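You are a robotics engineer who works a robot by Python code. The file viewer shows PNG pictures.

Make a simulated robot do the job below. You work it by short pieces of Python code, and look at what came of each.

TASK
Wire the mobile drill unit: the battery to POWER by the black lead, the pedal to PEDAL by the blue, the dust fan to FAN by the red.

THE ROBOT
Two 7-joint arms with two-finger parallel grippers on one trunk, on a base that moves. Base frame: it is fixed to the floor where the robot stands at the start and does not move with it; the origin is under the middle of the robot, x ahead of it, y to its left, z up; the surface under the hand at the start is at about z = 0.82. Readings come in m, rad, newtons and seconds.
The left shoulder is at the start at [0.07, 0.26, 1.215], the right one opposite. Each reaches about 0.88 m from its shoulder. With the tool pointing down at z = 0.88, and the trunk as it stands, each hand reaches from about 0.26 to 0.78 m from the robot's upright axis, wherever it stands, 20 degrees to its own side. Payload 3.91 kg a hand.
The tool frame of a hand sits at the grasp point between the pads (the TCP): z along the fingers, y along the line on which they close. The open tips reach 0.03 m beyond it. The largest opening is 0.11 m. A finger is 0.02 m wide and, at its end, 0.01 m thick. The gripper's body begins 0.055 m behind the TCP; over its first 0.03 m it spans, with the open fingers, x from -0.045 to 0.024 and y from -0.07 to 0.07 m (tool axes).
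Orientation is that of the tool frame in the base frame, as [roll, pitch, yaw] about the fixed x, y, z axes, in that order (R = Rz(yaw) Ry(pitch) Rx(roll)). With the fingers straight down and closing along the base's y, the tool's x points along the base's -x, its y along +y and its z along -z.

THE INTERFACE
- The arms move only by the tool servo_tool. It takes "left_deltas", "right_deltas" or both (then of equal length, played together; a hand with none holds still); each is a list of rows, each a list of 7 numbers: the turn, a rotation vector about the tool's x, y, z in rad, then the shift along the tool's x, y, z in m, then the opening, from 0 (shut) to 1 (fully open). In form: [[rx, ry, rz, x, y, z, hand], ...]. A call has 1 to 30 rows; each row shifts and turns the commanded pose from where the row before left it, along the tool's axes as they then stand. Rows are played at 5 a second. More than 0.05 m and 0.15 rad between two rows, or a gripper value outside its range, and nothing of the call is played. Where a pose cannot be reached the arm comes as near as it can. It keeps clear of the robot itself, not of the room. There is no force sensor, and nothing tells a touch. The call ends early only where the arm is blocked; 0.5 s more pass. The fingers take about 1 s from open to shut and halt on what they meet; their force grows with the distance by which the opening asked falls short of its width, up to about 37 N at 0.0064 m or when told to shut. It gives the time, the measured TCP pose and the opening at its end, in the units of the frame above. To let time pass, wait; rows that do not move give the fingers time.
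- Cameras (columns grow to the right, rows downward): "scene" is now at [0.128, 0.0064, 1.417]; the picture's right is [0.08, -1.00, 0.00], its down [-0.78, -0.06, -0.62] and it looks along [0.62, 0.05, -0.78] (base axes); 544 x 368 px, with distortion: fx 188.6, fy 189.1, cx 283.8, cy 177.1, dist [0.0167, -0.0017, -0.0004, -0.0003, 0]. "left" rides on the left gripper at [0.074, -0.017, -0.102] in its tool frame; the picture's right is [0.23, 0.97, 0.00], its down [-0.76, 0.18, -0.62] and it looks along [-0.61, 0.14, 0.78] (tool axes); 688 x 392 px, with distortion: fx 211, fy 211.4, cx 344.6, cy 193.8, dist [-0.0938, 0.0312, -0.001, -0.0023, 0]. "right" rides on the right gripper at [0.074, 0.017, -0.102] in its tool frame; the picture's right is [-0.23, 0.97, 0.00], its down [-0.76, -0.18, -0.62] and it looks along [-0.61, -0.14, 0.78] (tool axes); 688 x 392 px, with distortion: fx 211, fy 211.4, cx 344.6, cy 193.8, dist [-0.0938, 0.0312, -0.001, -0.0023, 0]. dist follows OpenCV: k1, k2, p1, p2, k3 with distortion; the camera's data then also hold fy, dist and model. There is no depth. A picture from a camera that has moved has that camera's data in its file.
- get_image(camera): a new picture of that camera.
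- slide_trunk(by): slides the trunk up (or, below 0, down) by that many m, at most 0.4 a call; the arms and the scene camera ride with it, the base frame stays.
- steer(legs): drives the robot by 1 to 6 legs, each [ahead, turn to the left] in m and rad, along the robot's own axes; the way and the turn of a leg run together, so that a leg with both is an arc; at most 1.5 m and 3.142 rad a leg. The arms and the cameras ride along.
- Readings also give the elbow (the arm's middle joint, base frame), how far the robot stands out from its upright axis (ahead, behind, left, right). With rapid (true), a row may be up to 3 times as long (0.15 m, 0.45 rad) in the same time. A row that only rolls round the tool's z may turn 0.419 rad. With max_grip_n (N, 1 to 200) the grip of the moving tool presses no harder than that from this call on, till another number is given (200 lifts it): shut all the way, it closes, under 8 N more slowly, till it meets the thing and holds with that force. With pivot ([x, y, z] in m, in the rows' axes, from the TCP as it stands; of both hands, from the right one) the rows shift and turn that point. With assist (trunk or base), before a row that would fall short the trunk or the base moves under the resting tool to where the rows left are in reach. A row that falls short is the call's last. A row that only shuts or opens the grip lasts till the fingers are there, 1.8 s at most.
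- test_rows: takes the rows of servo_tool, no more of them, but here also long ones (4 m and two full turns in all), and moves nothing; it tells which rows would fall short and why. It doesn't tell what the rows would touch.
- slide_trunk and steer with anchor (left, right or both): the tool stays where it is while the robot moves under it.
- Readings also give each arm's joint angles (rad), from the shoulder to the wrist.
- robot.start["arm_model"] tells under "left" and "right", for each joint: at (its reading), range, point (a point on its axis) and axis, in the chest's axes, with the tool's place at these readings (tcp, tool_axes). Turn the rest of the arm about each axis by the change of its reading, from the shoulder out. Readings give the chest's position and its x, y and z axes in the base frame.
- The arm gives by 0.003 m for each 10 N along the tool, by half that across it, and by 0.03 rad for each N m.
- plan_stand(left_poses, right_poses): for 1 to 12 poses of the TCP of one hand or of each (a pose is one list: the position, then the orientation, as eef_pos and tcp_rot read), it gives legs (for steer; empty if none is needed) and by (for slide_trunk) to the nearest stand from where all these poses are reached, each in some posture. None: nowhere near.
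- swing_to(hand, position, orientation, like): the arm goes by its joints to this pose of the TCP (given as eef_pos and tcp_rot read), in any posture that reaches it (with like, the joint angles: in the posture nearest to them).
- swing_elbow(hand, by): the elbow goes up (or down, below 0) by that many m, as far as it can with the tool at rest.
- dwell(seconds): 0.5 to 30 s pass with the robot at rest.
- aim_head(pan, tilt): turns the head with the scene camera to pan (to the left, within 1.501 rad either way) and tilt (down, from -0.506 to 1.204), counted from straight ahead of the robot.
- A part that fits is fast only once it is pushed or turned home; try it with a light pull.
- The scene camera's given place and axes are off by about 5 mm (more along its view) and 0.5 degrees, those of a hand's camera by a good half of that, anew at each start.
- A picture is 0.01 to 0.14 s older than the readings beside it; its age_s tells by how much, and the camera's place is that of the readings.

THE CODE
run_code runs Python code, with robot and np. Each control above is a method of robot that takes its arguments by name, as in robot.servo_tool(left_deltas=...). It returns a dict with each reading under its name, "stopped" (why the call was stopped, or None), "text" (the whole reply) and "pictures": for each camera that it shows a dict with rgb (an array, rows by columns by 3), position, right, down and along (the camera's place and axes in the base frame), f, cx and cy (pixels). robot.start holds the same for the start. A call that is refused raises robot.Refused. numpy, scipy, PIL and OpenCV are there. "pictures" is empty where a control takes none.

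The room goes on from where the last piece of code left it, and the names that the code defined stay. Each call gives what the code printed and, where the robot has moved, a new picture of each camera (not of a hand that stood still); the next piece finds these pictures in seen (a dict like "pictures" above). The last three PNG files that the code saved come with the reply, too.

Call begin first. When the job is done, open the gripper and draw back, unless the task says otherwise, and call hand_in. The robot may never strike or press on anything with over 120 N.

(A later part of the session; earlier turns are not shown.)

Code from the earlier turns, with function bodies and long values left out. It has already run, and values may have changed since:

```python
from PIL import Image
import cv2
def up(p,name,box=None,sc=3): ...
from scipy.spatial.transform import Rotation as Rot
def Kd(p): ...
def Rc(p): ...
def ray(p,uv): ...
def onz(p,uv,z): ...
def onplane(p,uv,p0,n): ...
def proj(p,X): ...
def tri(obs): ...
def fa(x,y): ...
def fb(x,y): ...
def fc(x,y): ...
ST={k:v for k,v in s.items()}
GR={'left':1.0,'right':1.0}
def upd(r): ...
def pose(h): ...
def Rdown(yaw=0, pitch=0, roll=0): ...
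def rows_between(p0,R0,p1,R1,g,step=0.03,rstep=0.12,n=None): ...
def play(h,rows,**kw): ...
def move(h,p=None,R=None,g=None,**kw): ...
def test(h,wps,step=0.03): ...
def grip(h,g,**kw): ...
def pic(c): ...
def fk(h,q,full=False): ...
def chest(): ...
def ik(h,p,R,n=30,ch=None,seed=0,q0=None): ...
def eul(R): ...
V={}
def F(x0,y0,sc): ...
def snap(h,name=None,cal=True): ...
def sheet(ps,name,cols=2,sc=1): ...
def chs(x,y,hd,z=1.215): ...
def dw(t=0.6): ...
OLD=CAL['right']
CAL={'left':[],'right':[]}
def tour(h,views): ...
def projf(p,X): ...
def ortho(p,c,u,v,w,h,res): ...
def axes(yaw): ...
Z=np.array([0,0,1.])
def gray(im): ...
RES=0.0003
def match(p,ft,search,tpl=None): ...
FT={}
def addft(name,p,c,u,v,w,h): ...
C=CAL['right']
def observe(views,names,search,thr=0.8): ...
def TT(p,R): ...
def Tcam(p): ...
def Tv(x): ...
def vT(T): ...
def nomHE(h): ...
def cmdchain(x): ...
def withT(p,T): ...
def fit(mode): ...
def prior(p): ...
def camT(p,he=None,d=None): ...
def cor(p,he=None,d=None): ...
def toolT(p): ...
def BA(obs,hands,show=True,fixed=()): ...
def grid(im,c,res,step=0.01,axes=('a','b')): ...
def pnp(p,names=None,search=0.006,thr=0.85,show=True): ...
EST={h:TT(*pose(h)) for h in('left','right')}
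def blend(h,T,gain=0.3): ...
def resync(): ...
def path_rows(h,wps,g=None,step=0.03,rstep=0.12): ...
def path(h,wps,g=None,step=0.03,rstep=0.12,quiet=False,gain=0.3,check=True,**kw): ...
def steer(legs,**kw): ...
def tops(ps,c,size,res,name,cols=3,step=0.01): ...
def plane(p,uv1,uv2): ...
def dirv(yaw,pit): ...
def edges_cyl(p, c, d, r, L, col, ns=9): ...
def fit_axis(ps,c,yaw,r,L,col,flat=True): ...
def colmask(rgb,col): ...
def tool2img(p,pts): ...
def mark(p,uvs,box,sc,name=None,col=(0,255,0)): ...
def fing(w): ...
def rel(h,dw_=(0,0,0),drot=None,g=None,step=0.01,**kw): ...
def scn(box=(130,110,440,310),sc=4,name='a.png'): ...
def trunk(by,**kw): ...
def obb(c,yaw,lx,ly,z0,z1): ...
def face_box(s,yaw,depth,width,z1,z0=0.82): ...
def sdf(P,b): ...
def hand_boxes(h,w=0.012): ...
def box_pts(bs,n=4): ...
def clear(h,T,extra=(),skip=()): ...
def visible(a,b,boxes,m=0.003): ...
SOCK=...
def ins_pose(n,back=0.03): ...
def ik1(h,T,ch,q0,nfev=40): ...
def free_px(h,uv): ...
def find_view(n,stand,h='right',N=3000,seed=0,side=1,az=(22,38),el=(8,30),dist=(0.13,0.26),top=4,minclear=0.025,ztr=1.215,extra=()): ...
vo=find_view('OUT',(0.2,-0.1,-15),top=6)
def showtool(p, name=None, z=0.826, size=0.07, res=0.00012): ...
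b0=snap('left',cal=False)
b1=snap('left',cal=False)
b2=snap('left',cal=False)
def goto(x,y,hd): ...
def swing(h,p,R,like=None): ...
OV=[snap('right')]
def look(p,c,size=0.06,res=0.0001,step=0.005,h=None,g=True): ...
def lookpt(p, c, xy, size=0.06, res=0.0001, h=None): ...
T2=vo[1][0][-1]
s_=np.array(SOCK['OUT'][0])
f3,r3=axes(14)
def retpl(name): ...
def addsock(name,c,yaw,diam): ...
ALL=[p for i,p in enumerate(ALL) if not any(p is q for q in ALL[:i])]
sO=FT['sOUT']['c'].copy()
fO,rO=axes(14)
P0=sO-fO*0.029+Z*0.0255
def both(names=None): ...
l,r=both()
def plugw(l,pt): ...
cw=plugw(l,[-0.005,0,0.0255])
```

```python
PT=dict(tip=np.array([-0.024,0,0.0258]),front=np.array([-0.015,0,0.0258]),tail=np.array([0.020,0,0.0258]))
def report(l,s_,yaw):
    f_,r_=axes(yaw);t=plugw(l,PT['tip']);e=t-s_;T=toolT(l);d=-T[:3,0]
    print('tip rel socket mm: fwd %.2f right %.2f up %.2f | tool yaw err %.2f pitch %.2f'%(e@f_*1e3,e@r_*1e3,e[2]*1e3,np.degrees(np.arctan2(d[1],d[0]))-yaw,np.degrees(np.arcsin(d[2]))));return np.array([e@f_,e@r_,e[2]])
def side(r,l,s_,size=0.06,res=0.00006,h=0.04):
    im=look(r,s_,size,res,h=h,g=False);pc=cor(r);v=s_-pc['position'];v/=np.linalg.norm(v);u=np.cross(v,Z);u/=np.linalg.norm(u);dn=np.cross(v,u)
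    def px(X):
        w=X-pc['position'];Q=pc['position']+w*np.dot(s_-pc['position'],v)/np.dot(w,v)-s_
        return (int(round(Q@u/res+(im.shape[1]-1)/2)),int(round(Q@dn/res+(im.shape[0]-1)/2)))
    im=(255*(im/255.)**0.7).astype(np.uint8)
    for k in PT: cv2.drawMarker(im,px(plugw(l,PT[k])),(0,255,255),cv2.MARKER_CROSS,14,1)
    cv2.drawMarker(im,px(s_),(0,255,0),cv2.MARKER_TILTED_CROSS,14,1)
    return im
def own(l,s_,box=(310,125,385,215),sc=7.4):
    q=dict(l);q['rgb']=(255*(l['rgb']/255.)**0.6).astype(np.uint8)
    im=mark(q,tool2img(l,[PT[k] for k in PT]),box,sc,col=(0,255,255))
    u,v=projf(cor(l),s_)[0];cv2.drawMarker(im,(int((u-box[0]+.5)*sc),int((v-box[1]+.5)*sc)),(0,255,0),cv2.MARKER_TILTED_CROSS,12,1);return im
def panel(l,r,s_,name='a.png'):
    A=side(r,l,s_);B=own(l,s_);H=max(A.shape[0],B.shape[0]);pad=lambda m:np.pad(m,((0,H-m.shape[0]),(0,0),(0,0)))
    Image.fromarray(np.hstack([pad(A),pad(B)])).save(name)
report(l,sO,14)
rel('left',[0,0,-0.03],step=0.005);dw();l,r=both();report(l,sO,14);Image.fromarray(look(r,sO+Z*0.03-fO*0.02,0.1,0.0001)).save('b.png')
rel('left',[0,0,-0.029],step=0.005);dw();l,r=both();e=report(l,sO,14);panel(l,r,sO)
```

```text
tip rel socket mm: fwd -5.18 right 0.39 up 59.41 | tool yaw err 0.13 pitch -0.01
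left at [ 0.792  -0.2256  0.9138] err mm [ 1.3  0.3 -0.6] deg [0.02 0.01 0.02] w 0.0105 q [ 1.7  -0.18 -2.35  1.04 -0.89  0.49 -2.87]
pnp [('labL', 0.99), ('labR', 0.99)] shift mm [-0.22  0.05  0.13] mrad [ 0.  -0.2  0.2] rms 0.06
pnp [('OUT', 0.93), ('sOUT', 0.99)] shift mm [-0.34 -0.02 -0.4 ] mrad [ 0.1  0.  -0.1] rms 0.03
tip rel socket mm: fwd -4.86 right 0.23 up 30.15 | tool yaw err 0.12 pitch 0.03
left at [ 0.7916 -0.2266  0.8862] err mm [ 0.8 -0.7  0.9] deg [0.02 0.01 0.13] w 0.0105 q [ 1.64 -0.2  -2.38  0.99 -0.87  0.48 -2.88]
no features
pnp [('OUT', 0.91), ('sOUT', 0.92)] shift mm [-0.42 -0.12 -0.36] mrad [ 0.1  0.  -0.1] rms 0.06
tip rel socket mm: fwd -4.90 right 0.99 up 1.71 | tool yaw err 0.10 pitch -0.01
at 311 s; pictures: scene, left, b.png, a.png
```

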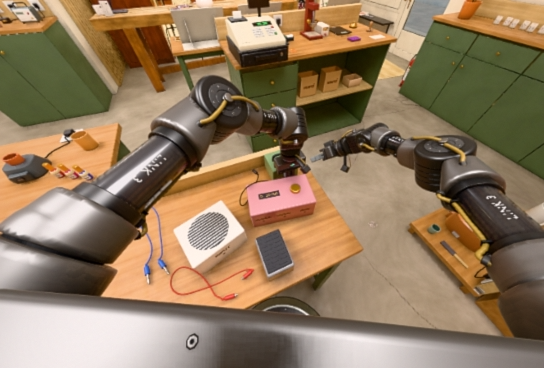

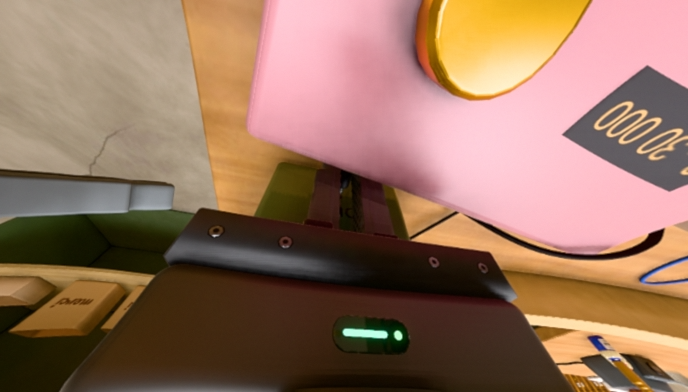

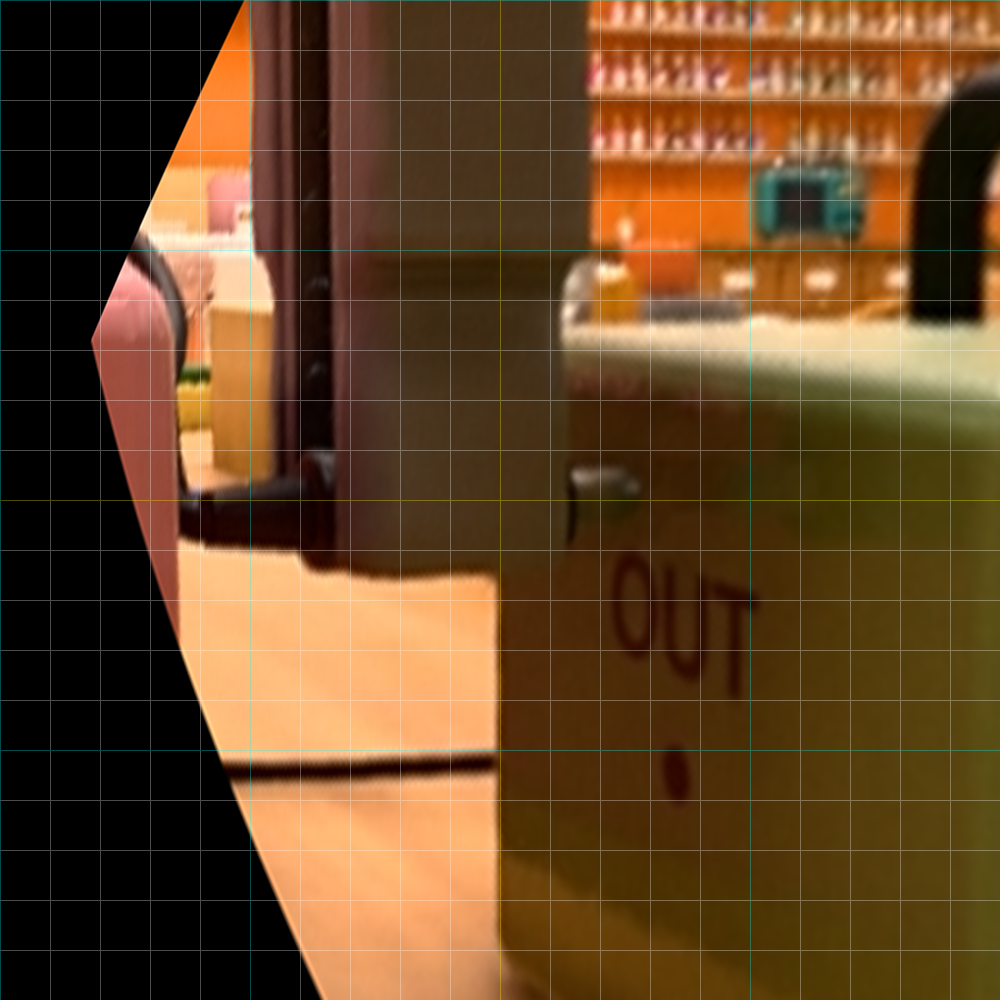

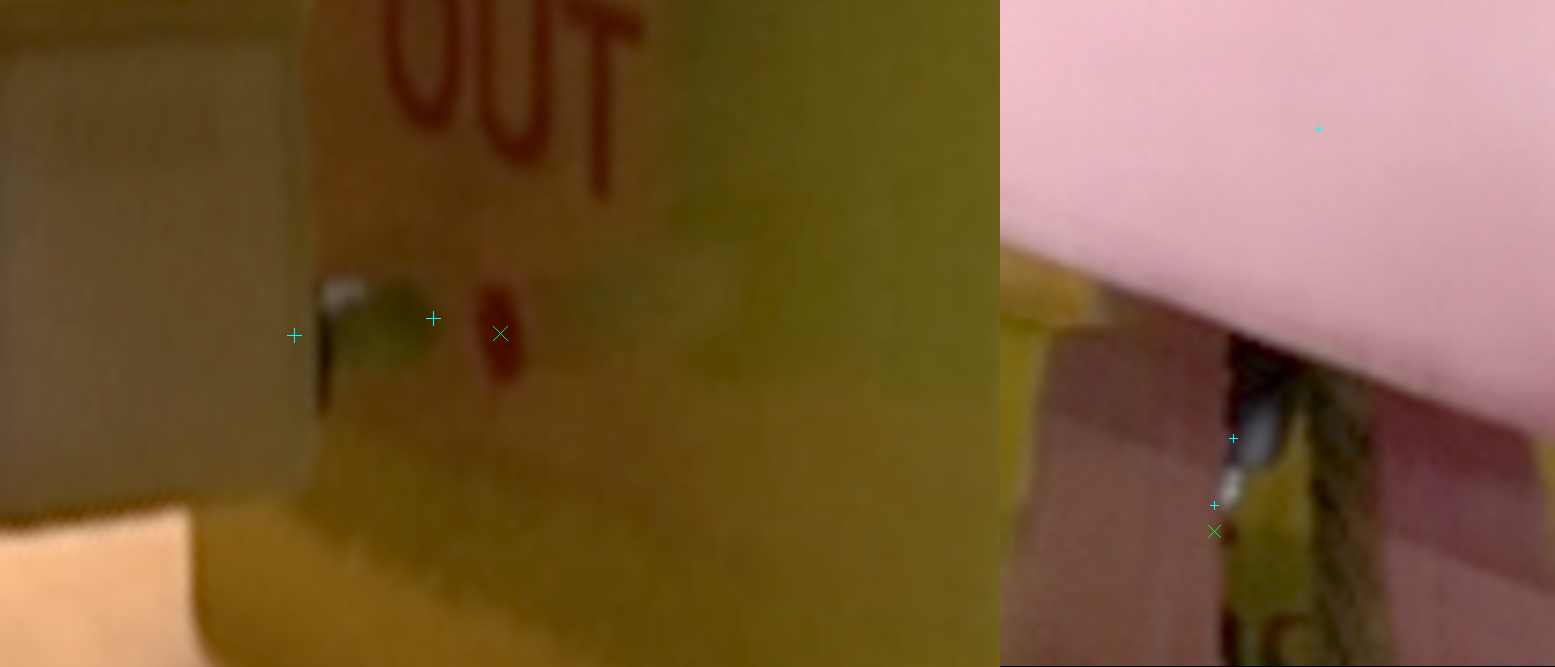

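```python
def intool(p,z=0.0258,res=0.00008,w=0.03,h=0.06):
    T=toolT(p);q=dict(p);q['rgb']=(255*(p['rgb']/255.)**0.6).astype(np.uint8)
    return grid(ortho(q,T[:3,3]+T[:3,2]*z,-T[:3,1],T[:3,0],w,h,res),0,res,0.005)
sheet([intool(p) for p in(b0,b1,b2,OV[4])],'a.png',4)
addft('lab000',C[1],FT['labR']['c']+axes(4.2)[1]*0.004,axes(4.2)[1],-axes(4.2)[0],0.026,0.03)
obs=observe(ALL,FT,0.003,0.88);obs,r_=BA(obs,['right','left'],False)
sO=FT['sOUT']['c'].copy()
pnp(l,None,0.004);report(l,sO,14)
```

```text
no features
tip rel socket mm: fwd -4.89 right 0.99 up 1.69 | tool yaw err 0.10 pitch -0.01
at 311 s; pictures: a.png
```

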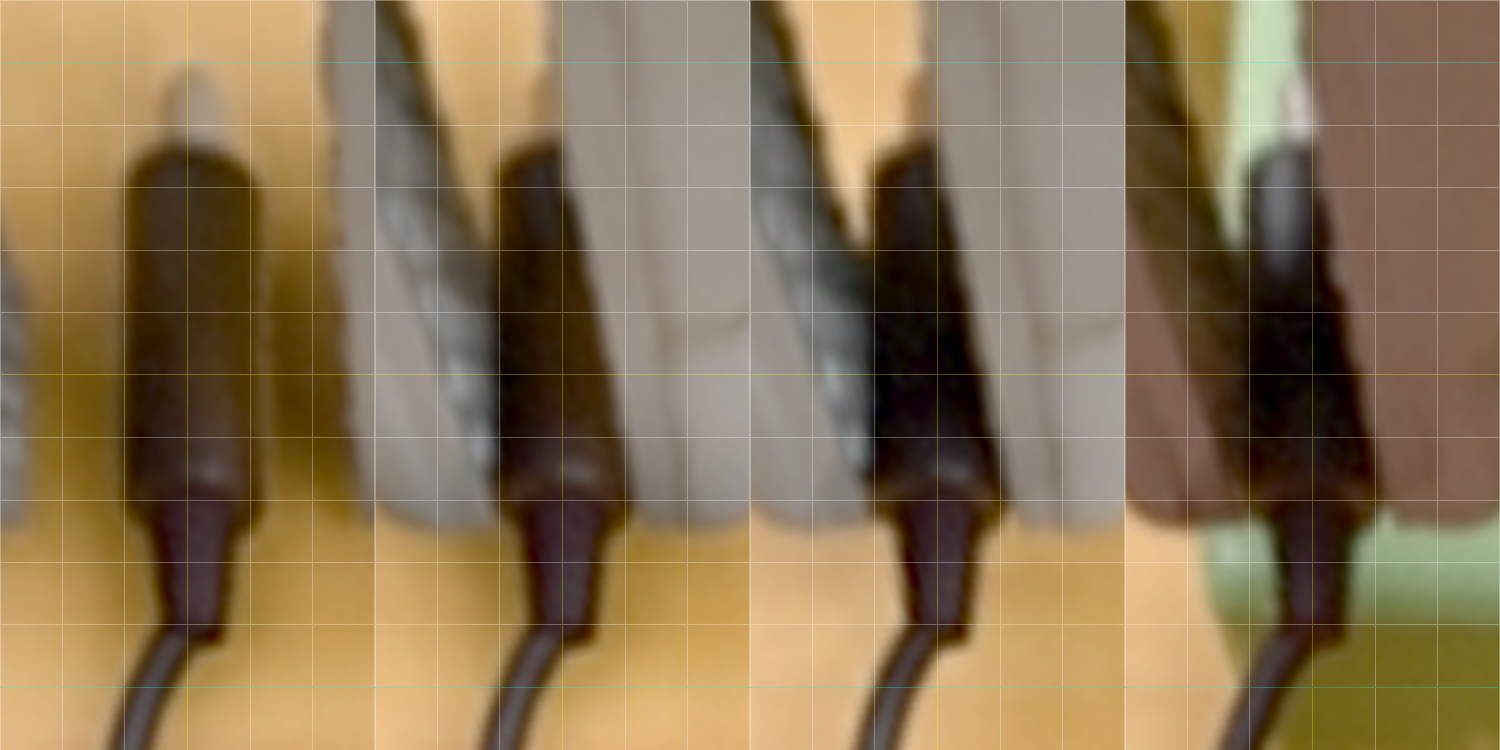

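```python
for n in('labR','lab000','labL'): print(n,match(l,FT[n],0.004),match(l,FT[n],0.01),projf(cor(l),FT[n]['c']))
f,rt=axes(4.2)
sheet([grid(ortho(p,FT['labR']['c'],rt,-f,0.09,0.06,0.0002),0,0.0002) for p in(l,C[1])]+[ortho(l,sO,rO,-Z,0.09,0.06,0.0002),ortho(OV[4],sO,rO,-Z,0.09,0.06,0.0002)],'a.png')
```

```text
labR (array([625.6721, 117.8616]), 0.44796836376190186) (array([625.6721, 117.8616]), 0.44796836376190186) (array([627.1911, 118.036 ]), array(0.0748))
lab000 (array([618.0183, 114.0977]), 0.536353588104248) (array([618.0183, 114.0977]), 0.536353588104248) (array([620.3377, 113.9674]), array(0.0738))
labL None None (array([697.7519, 158.9557]), array(0.0862))
at 311 s; pictures: a.png
```

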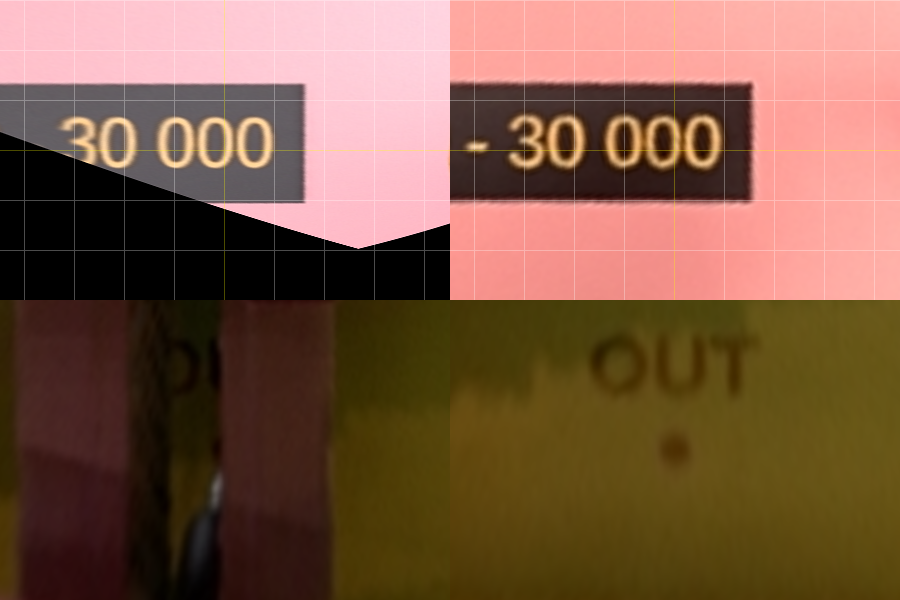

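```python
addft('lab000',C[1],FT['labR']['c']+rt*0.006+f*0.006,rt,-f,0.028,0.021)
obs=observe(ALL,FT,0.003,0.88);obs,r_=BA(obs,['right','left'],False)
sO=FT['sOUT']['c'].copy()
PT['tip']=np.array([-0.0245,-0.00015,0.0260]);PT['front']=np.array([-0.0153,-0.00015,0.026])
pnp(l,None,0.004);e=report(l,sO,14)
rel('left',fO*0.002-rO*e[1]-Z*e[2]);dw();l,r=both();e=report(l,sO,14);panel(l,r,sO)
```

```text
pnp [('lab000', 0.99)] shift mm [0.12 0.19 0.21] mrad [-0.  0.  0.] rms 0.0
tip rel socket mm: fwd -4.25 right 0.98 up 1.71 | tool yaw err 0.10 pitch -0.01
left at [ 0.7934 -0.2242  0.8844] err mm [0.8 0.3 0.7] deg [-0.01  0.12  0.12] w 0.0105 q [ 1.64 -0.2  -2.39  0.98 -0.86  0.48 -2.88]
pnp [('lab000', 0.99)] shift mm [ 0.1  -0.12 -0.19] mrad [ 0. -0. -0.] rms 0.0
pnp [('sOUT', 0.89)] shift mm [-0.38 -0.01 -0.37] mrad [ 0.2  0.  -0.1] rms 0.02
tip rel socket mm: fwd -2.20 right -0.60 up -0.77 | tool yaw err 0.12 pitch -0.03
at 312 s; pictures: scene, a.png
```

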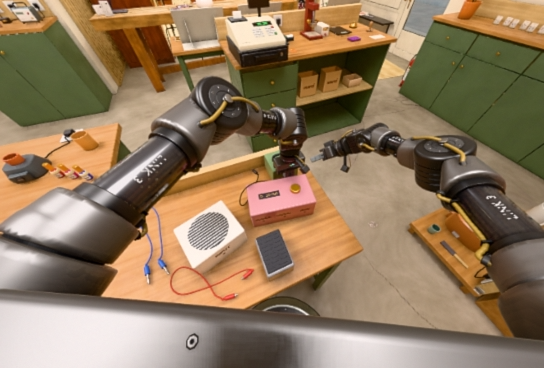

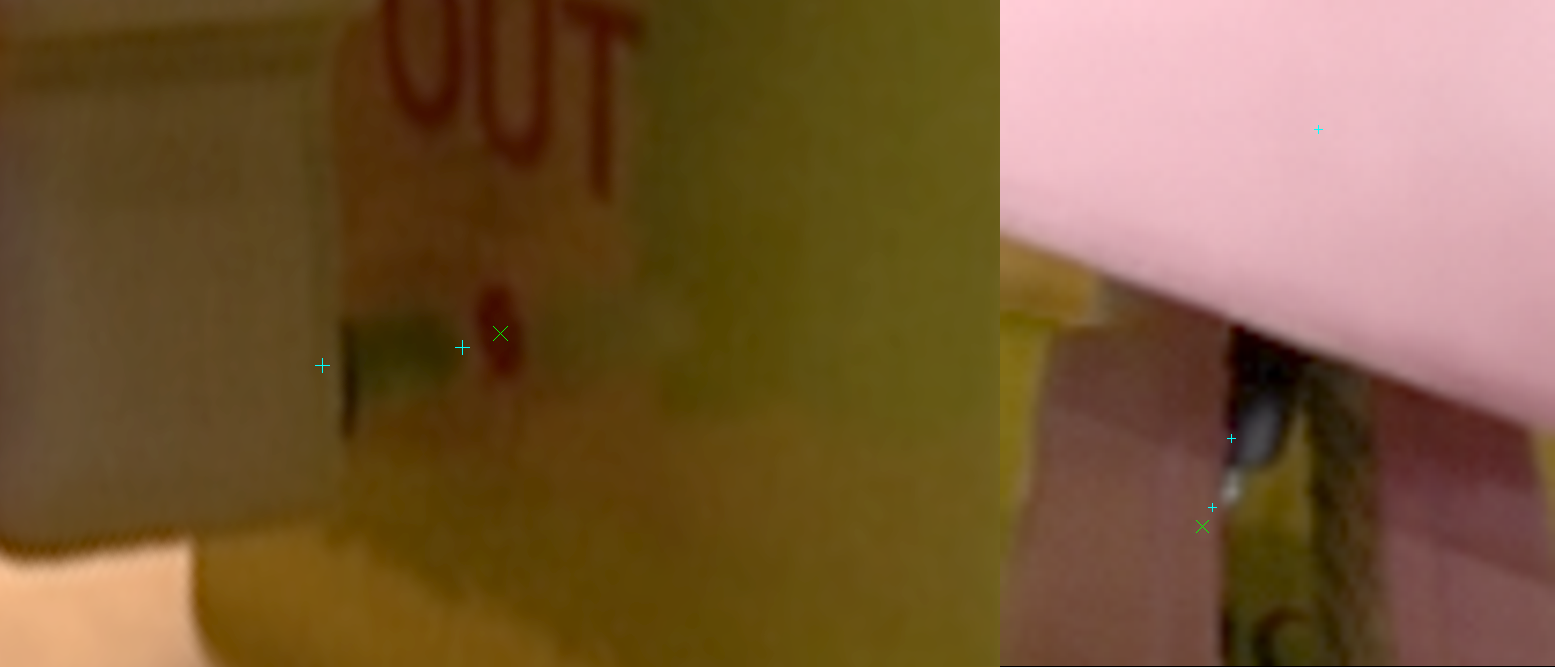

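```python
def shiftof(p,n,search=0.006):
    m=match(p,FT[n],search)
    if m is None: return None
    return np.round(m[0],2),round(m[1],2)
rel('left',rO*0.00065+Z*0.00085);dw();l,r=both();e=report(l,sO,14);panel(l,r,sO,'a.png');print(shiftof(r,'OUT'))
rel('left',fO*0.005,step=0.001);dw();l,r=both();e=report(l,sO,14);panel(l,r,sO,'b.png');print(shiftof(r,'OUT'))
```

```text
left at [ 0.7932 -0.2253  0.8855] err mm [ 0.4 -0.2  0.9] deg [ 0.02 -0.01  0.1 ] w 0.0105 q [ 1.64 -0.2  -2.39  0.98 -0.86  0.48 -2.88]
pnp [('lab000', 0.99)] shift mm [0.42 0.14 0.06] mrad [-0.1 -0.   0.1] rms 0.01
pnp [('sOUT', 0.87)] shift mm [-0.35 -0.08 -0.63] mrad [ 0.2 -0.  -0.2] rms 0.02
tip rel socket mm: fwd -1.95 right 0.45 up 0.71 | tool yaw err 0.17 pitch -0.00
(array([501.53,  84.07]), 0.76)
left at [ 0.7978 -0.2242  0.8855] err mm [ 0.1 -0.3  0.8] deg [-0.01  0.1  -0.02] w 0.0105 q [ 1.63 -0.2  -2.4   0.96 -0.86  0.49 -2.89]
pnp [('lab000', 0.98)] shift mm [-0.23  0.06  0.16] mrad [0.  0.1 0. ] rms 0.0
no features
tip rel socket mm: fwd 1.75 right 0.76 up 0.74 | tool yaw err 0.04 pitch -0.08
None
at 316 s; pictures: scene, left, a.png, b.png
```

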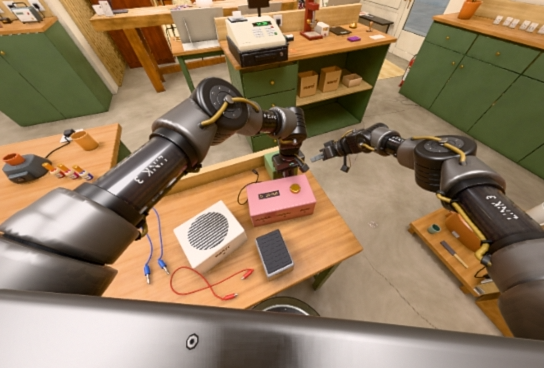

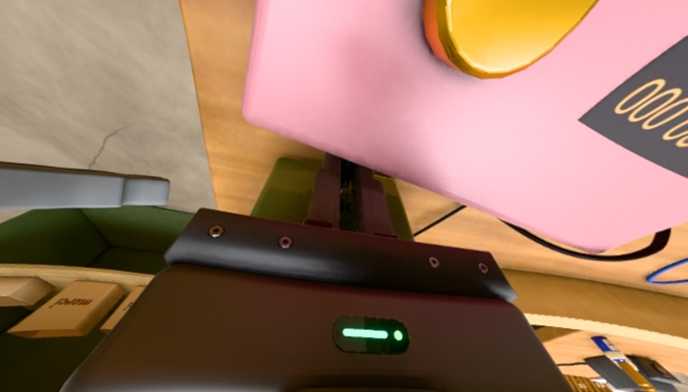

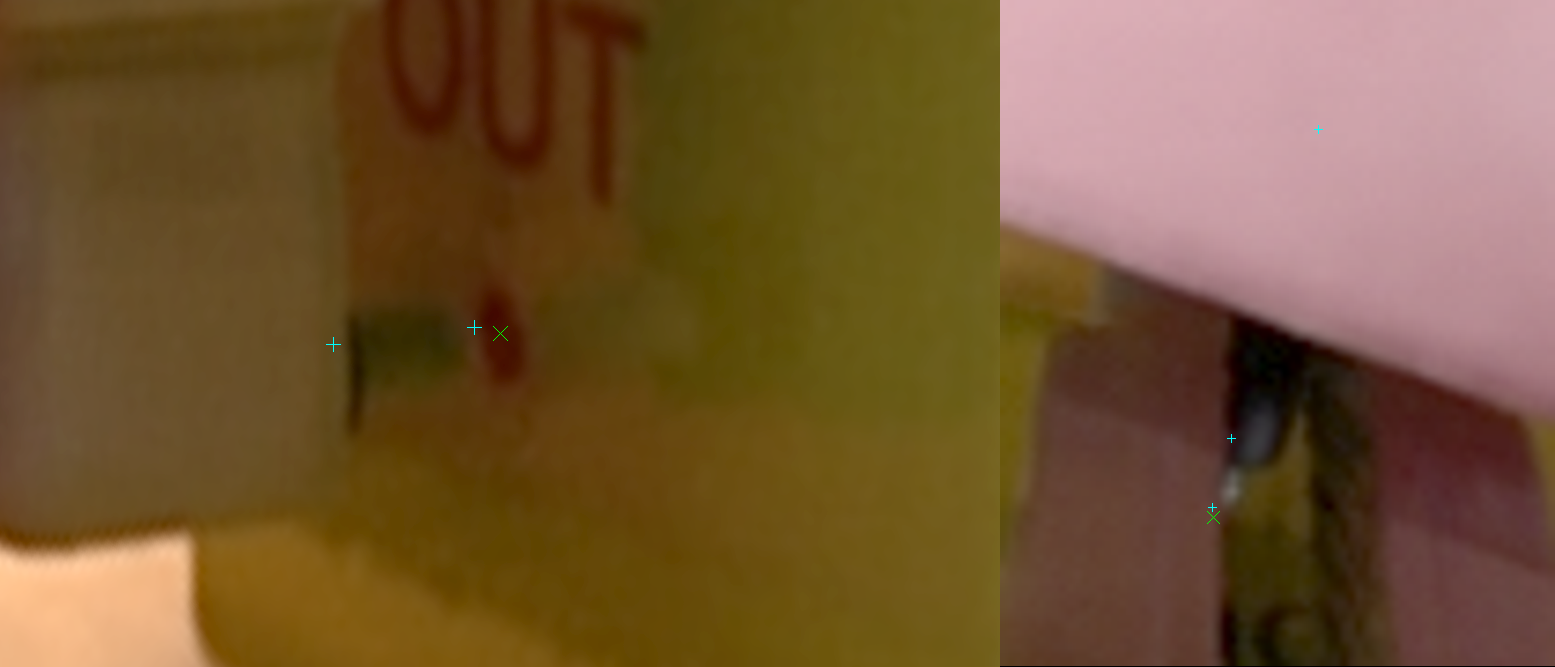

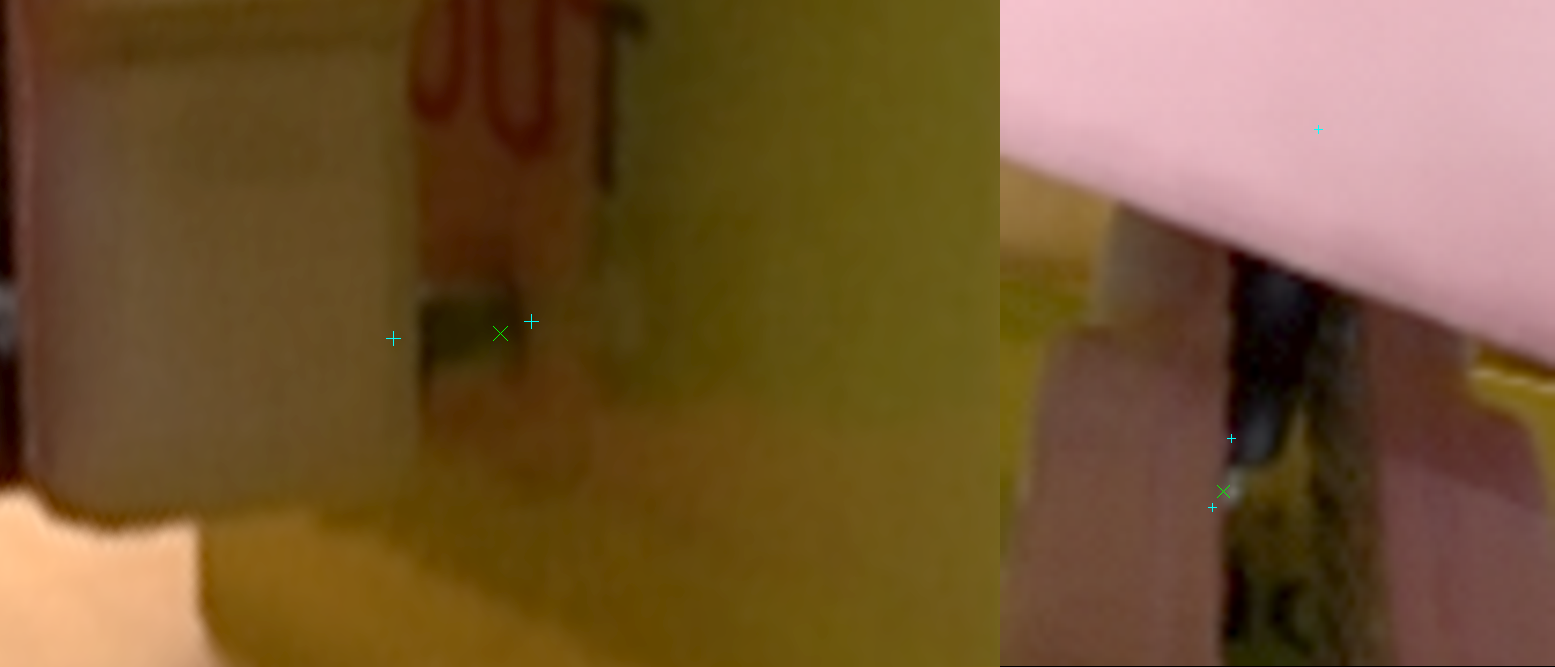

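```python
def track(p0,p1,box):
    x0,y0,x1,y1=box;g0=p0['rgb'].astype(np.float32).mean(2);g1=p1['rgb'].astype(np.float32).mean(2)
    W=np.array([[1,0,x0],[0,1,y0]],np.float32)
    try: cc,W=cv2.findTransformECC(g0[y0:y1,x0:x1],g1,W,cv2.MOTION_TRANSLATION,(3,60,1e-5),None,3)
    except cv2.error: return None
    return (round(float(W[0,2]-x0),2),round(float(W[1,2]-y0),2),round(cc,2))
def same(r,r0):
    r['T0']=r0['T0'];r['d']=r0['d'];return r
rref=OV[7];pnp(rref)
def mon(r): print(' battery handle',track(rref,r,(455,158,505,192)),'battery rear',track(rref,r,(372,130,425,190)),'background',track(rref,r,(195,150,280,240)),'table',track(rref,r,(300,20,340,150)))
mon(r);rs=[r]
for d in (0.003,0.003):
    rel('left',fO*d,step=0.001);dw();l=snap('left',cal=False);pnp(l,None,0.004);r=same(snap('right',cal=False),rref);report(l,sO,14);mon(r);rs.append(r)
panel(l,r,sO,'a.png')
```

```text
pnp [('OUT', 0.93), ('sOUT', 0.99)] shift mm [-0.42 -0.11 -0.35] mrad [ 0.1  0.  -0.1] rms 0.06
 battery handle (-0.07, -0.13, 1.0) battery rear (-0.09, -0.2, 0.99) background (-0.03, -0.07, 1.0) table (-0.07, -0.04, 1.0)
left at [ 0.7993 -0.2247  0.8853] err mm [-1.3 -1.5  0.5] deg [-0.08  0.37 -0.08] w 0.0105 q [ 1.63 -0.2  -2.4   0.95 -0.86  0.51 -2.9 ]
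pnp [('lab000', 0.97)] shift mm [0.   0.19 0.25] mrad [-0.  0.  0.] rms 0.0
tip rel socket mm: fwd 3.12 right 0.75 up 0.56 | tool yaw err -0.04 pitch -0.35
 battery handle (-0.46, -0.2, 1.0) battery rear (-0.31, -0.38, 0.99) background (-0.09, -0.17, 1.0) table (-0.18, -0.09, 1.0)
left at [ 0.8009 -0.2236  0.8843] err mm [-2.5 -0.9 -0.5] deg [-0.03  0.4  -0.01] w 0.0105 q [ 1.63 -0.21 -2.41  0.94 -0.86  0.52 -2.91]
pnp [('lab000', 0.93)] shift mm [-0.46  0.33  0.61] mrad [0.  0.1 0.1] rms 0.01
tip rel socket mm: fwd 4.53 right 0.25 up 0.37 | tool yaw err 0.02 pitch -0.47
 battery handle (-0.97, -0.16, 1.0) battery rear (-0.73, -0.36, 0.99) background (-0.15, -0.24, 1.0) table (-0.52, -0.25, 1.0)
at 319 s; pictures: scene, left, a.png
```

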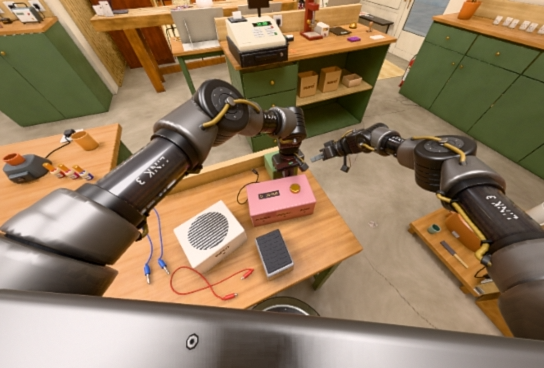

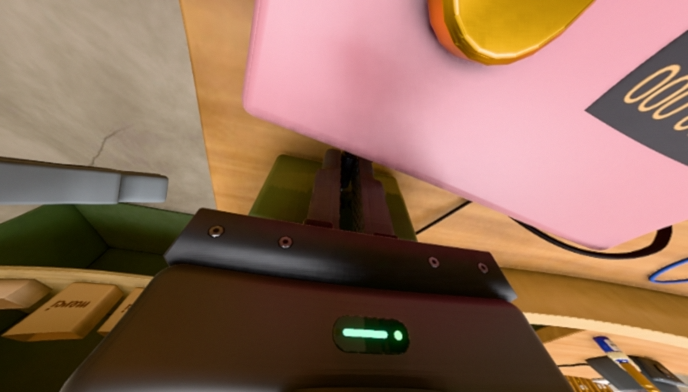

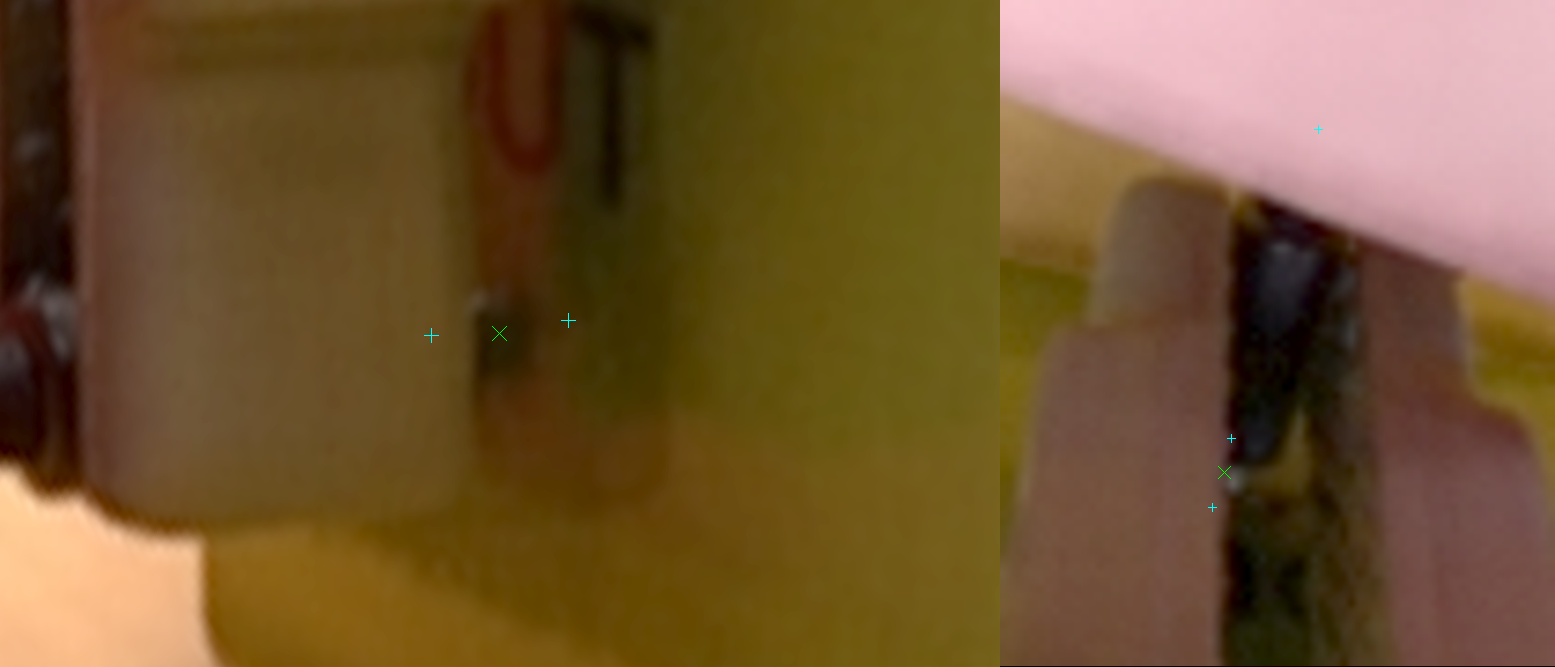

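```python
def rawrel(h,d,n=1,g=None,rv=(0,0,0)):
    R=EST[h][:3,:3];dt=R.T@np.array(d,float)/n;rr=R.T@np.array(rv,float)/n
    r=upd(robot.servo_tool(**{h+'_deltas':[[*map(float,rr),*map(float,dt),GR[h] if g is None else g]]*n}))
    EST[h]=TT(EST[h][:3,3]+np.array(d),Rot.from_rotvec(rv).as_matrix()@R)
    if g is not None: GR[h]=g
    return r
def lag(h,fw): return round(float((EST[h][:3,3]-pose(h)[0])@fw*1e3),1)
for d in (0.0025,0.0025):
    rawrel('left',fO*d,3);dw();l=snap('left',cal=False);pnp(l,None,0.004,0.8);r=same(snap('right',cal=False),rref);report(l,sO,14);mon(r);rs.append(r);print('lag',lag('left',fO))
panel(l,r,sO,'a.png')
```

```text
pnp [('lab000', 0.87)] shift mm [-0.08  0.57  0.77] mrad [-0.   0.1  0.1] rms 0.01
tip rel socket mm: fwd 6.34 right 0.61 up 0.77 | tool yaw err 0.08 pitch -0.45
 battery handle (-1.84, 0.35, 0.99) battery rear (-1.27, -0.06, 0.99) background (-0.17, -0.26, 1.0) table (-0.55, -0.34, 1.0)
lag 4.2
no features
tip rel socket mm: fwd 9.28 right -0.55 up 0.28 | tool yaw err 0.07 pitch -0.46
 battery handle (-3.21, 1.31, 0.98) battery rear (-1.83, 0.4, 0.98) background (-0.19, -0.27, 1.0) table (-0.59, -0.35, 1.0)
lag 3.8
at 322 s; pictures: scene, left, a.png
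```

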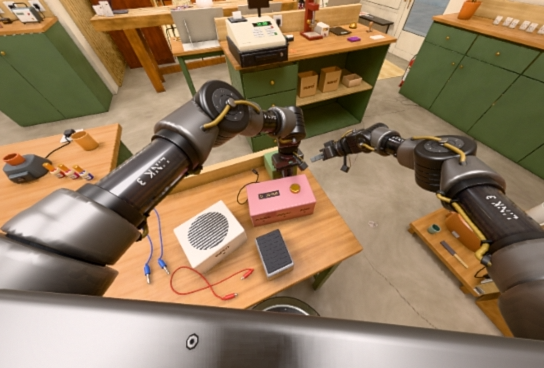

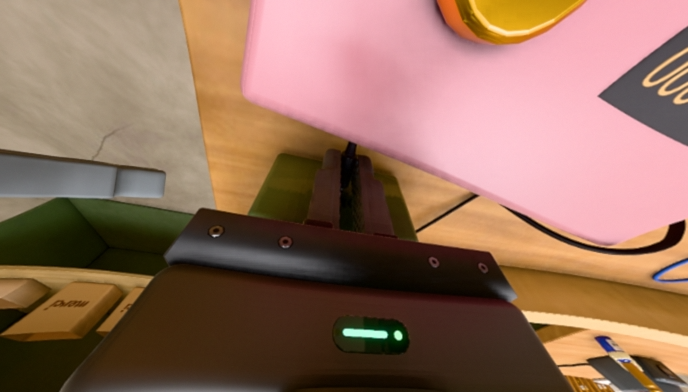

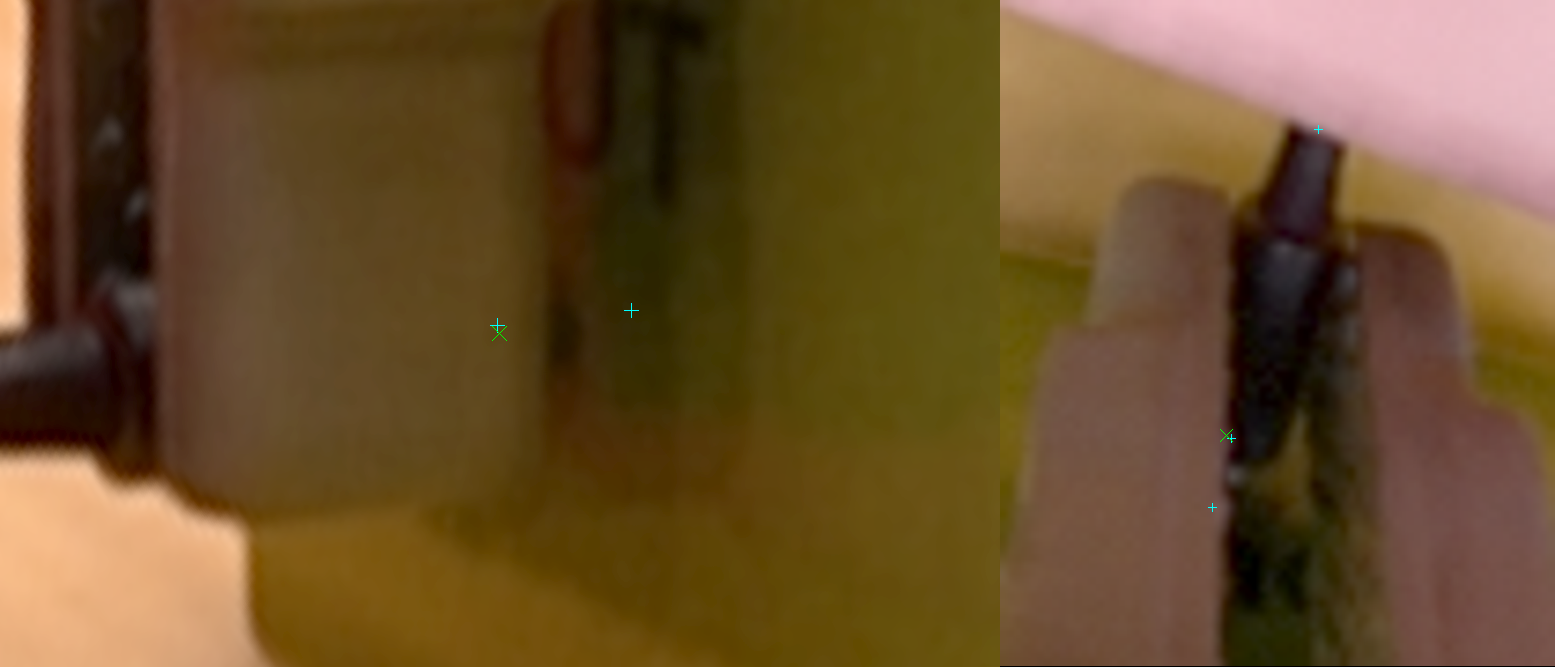

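```python
test('left',[(EST['left'][:3,3]+fO*0.028,None)])
def gapview(l,r,c,yaw):
    f_,r_=axes(yaw);T=toolT(l)
    A=intool(l,h=0.06,w=0.03,res=0.00012)
    B=look(r,plugw(l,PT['front']),0.04,0.00008,g=False);B=(255*(B/255.)**0.6).astype(np.uint8)
    return np.hstack([B,A])
ims=[]
for d in (0.005,0.005,0.004):
    rawrel('left',fO*d,5);dw();l=snap('left',cal=False);r=same(snap('right',cal=False),rref);report(l,sO,14);mon(r);rs.append(r);print('lag',lag('left',fO),np.round(ST['left_joint angles'],2));ims.append(gapview(l,r,sO,14))
sheet(ims,'a.png',2)
```

```text
every row is in reach
tip rel socket mm: fwd 13.69 right 0.84 up -0.08 | tool yaw err -0.00 pitch -0.47
 battery handle (-5.65, 2.94, 0.96) battery rear (-2.81, 1.25, 0.96) background (-0.14, -0.24, 1.0) table (-0.41, -0.25, 1.0)
lag 4.5 [ 1.62 -0.22 -2.43  0.9  -0.85  0.55 -2.92]
tip rel socket mm: fwd 17.64 right 0.64 up -0.06 | tool yaw err -0.11 pitch -0.76
 battery handle (-6.27, 3.03, 0.96) battery rear (-3.06, 1.16, 0.96) background (-0.21, -0.31, 1.0) table (-0.52, -0.25, 1.0)
lag 5.0 [ 1.61 -0.22 -2.44  0.87 -0.85  0.57 -2.94]
tip rel socket mm: fwd 17.26 right 0.38 up -0.39 | tool yaw err -0.12 pitch -0.97
 battery handle (-7.23, 2.99, 0.95) battery rear (-3.71, 1.11, 0.95) background (-0.3, -0.48, 1.0) table (-1.13, -0.58, 1.0)
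lag 8.8 [ 1.61 -0.22 -2.45  0.85 -0.85  0.59 -2.94]
at 327 s; pictures: scene, left, a.png
```

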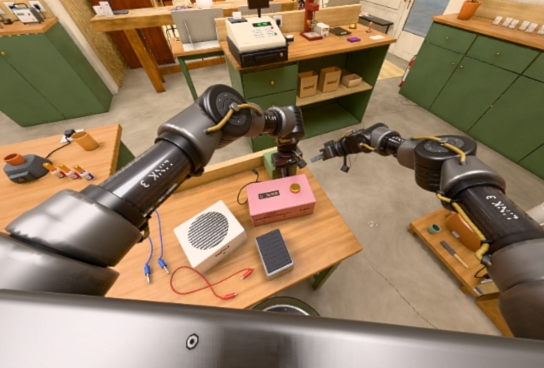

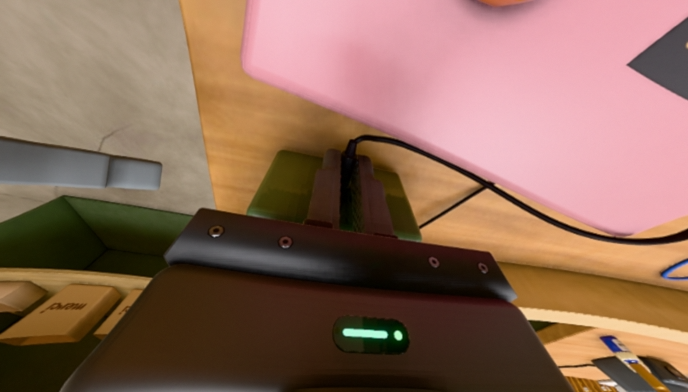

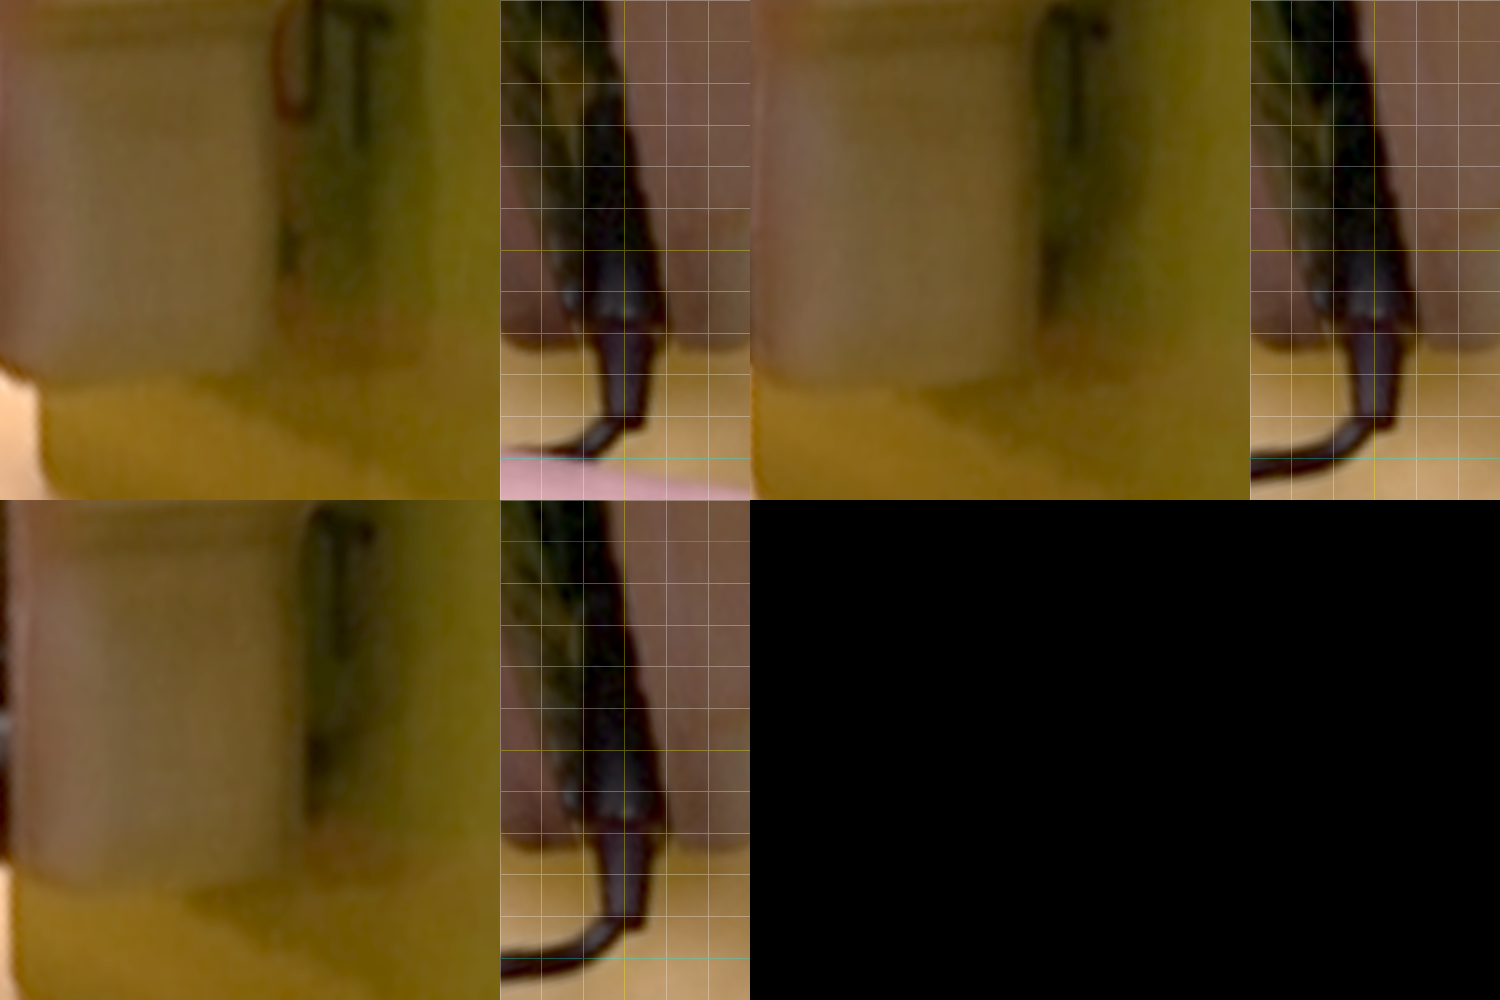

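```python
rawrel('left',-fO*0.008,4);dw();l=snap('left',cal=False);r0=same(snap('right',cal=False),rref);report(l,sO,14);mon(r0);print('lag',lag('left',fO))
rawrel('left',-fO*0.003,3);dw();l=snap('left',cal=False);r1=same(snap('right',cal=False),rref);report(l,sO,14);mon(r1);print('lag',lag('left',fO))
rawrel('left',fO*0.003,3);dw()
grip('left',0.2);dw();l2=snap('left',cal=False);r2=same(snap('right',cal=False),rref)
rel('left',-fO*0.003+Z*0.02,step=0.005);dw();r3=same(snap('right',cal=False),rref)
gm=lambda im,g=0.6:(255*(im/255.)**g).astype(np.uint8)
sheet([gm(look(p,sO-fO*0.008,0.07,0.0001,h=0.05,g=False)) for p in(r0,r1,r2,r3)],'a.png')
```

```text
tip rel socket mm: fwd 17.74 right 0.68 up -0.21 | tool yaw err -0.13 pitch -0.19
 battery handle (-5.1, 3.12, 0.96) battery rear (-2.39, 1.32, 0.96) background (-0.09, -0.12, 1.0) table (-0.1, -0.08, 1.0)
lag 1.1
tip rel socket mm: fwd 17.63 right 0.59 up -0.19 | tool yaw err 0.00 pitch 0.21
 battery handle (-4.26, 3.26, 0.97) battery rear (-1.77, 1.44, 0.96) background (0.03, 0.13, 1.0) table (0.31, 0.12, 1.0)
lag -1.6
width 0.0217
left at [ 0.8114 -0.2199  0.9066] err mm [0.5 0.9 1.8] deg [ 0.03  0.14 -0.07] w 0.0217 q [ 1.67 -0.2  -2.41  0.94 -0.87  0.55 -2.91]
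at 335 s; pictures: scene, left, a.png
```

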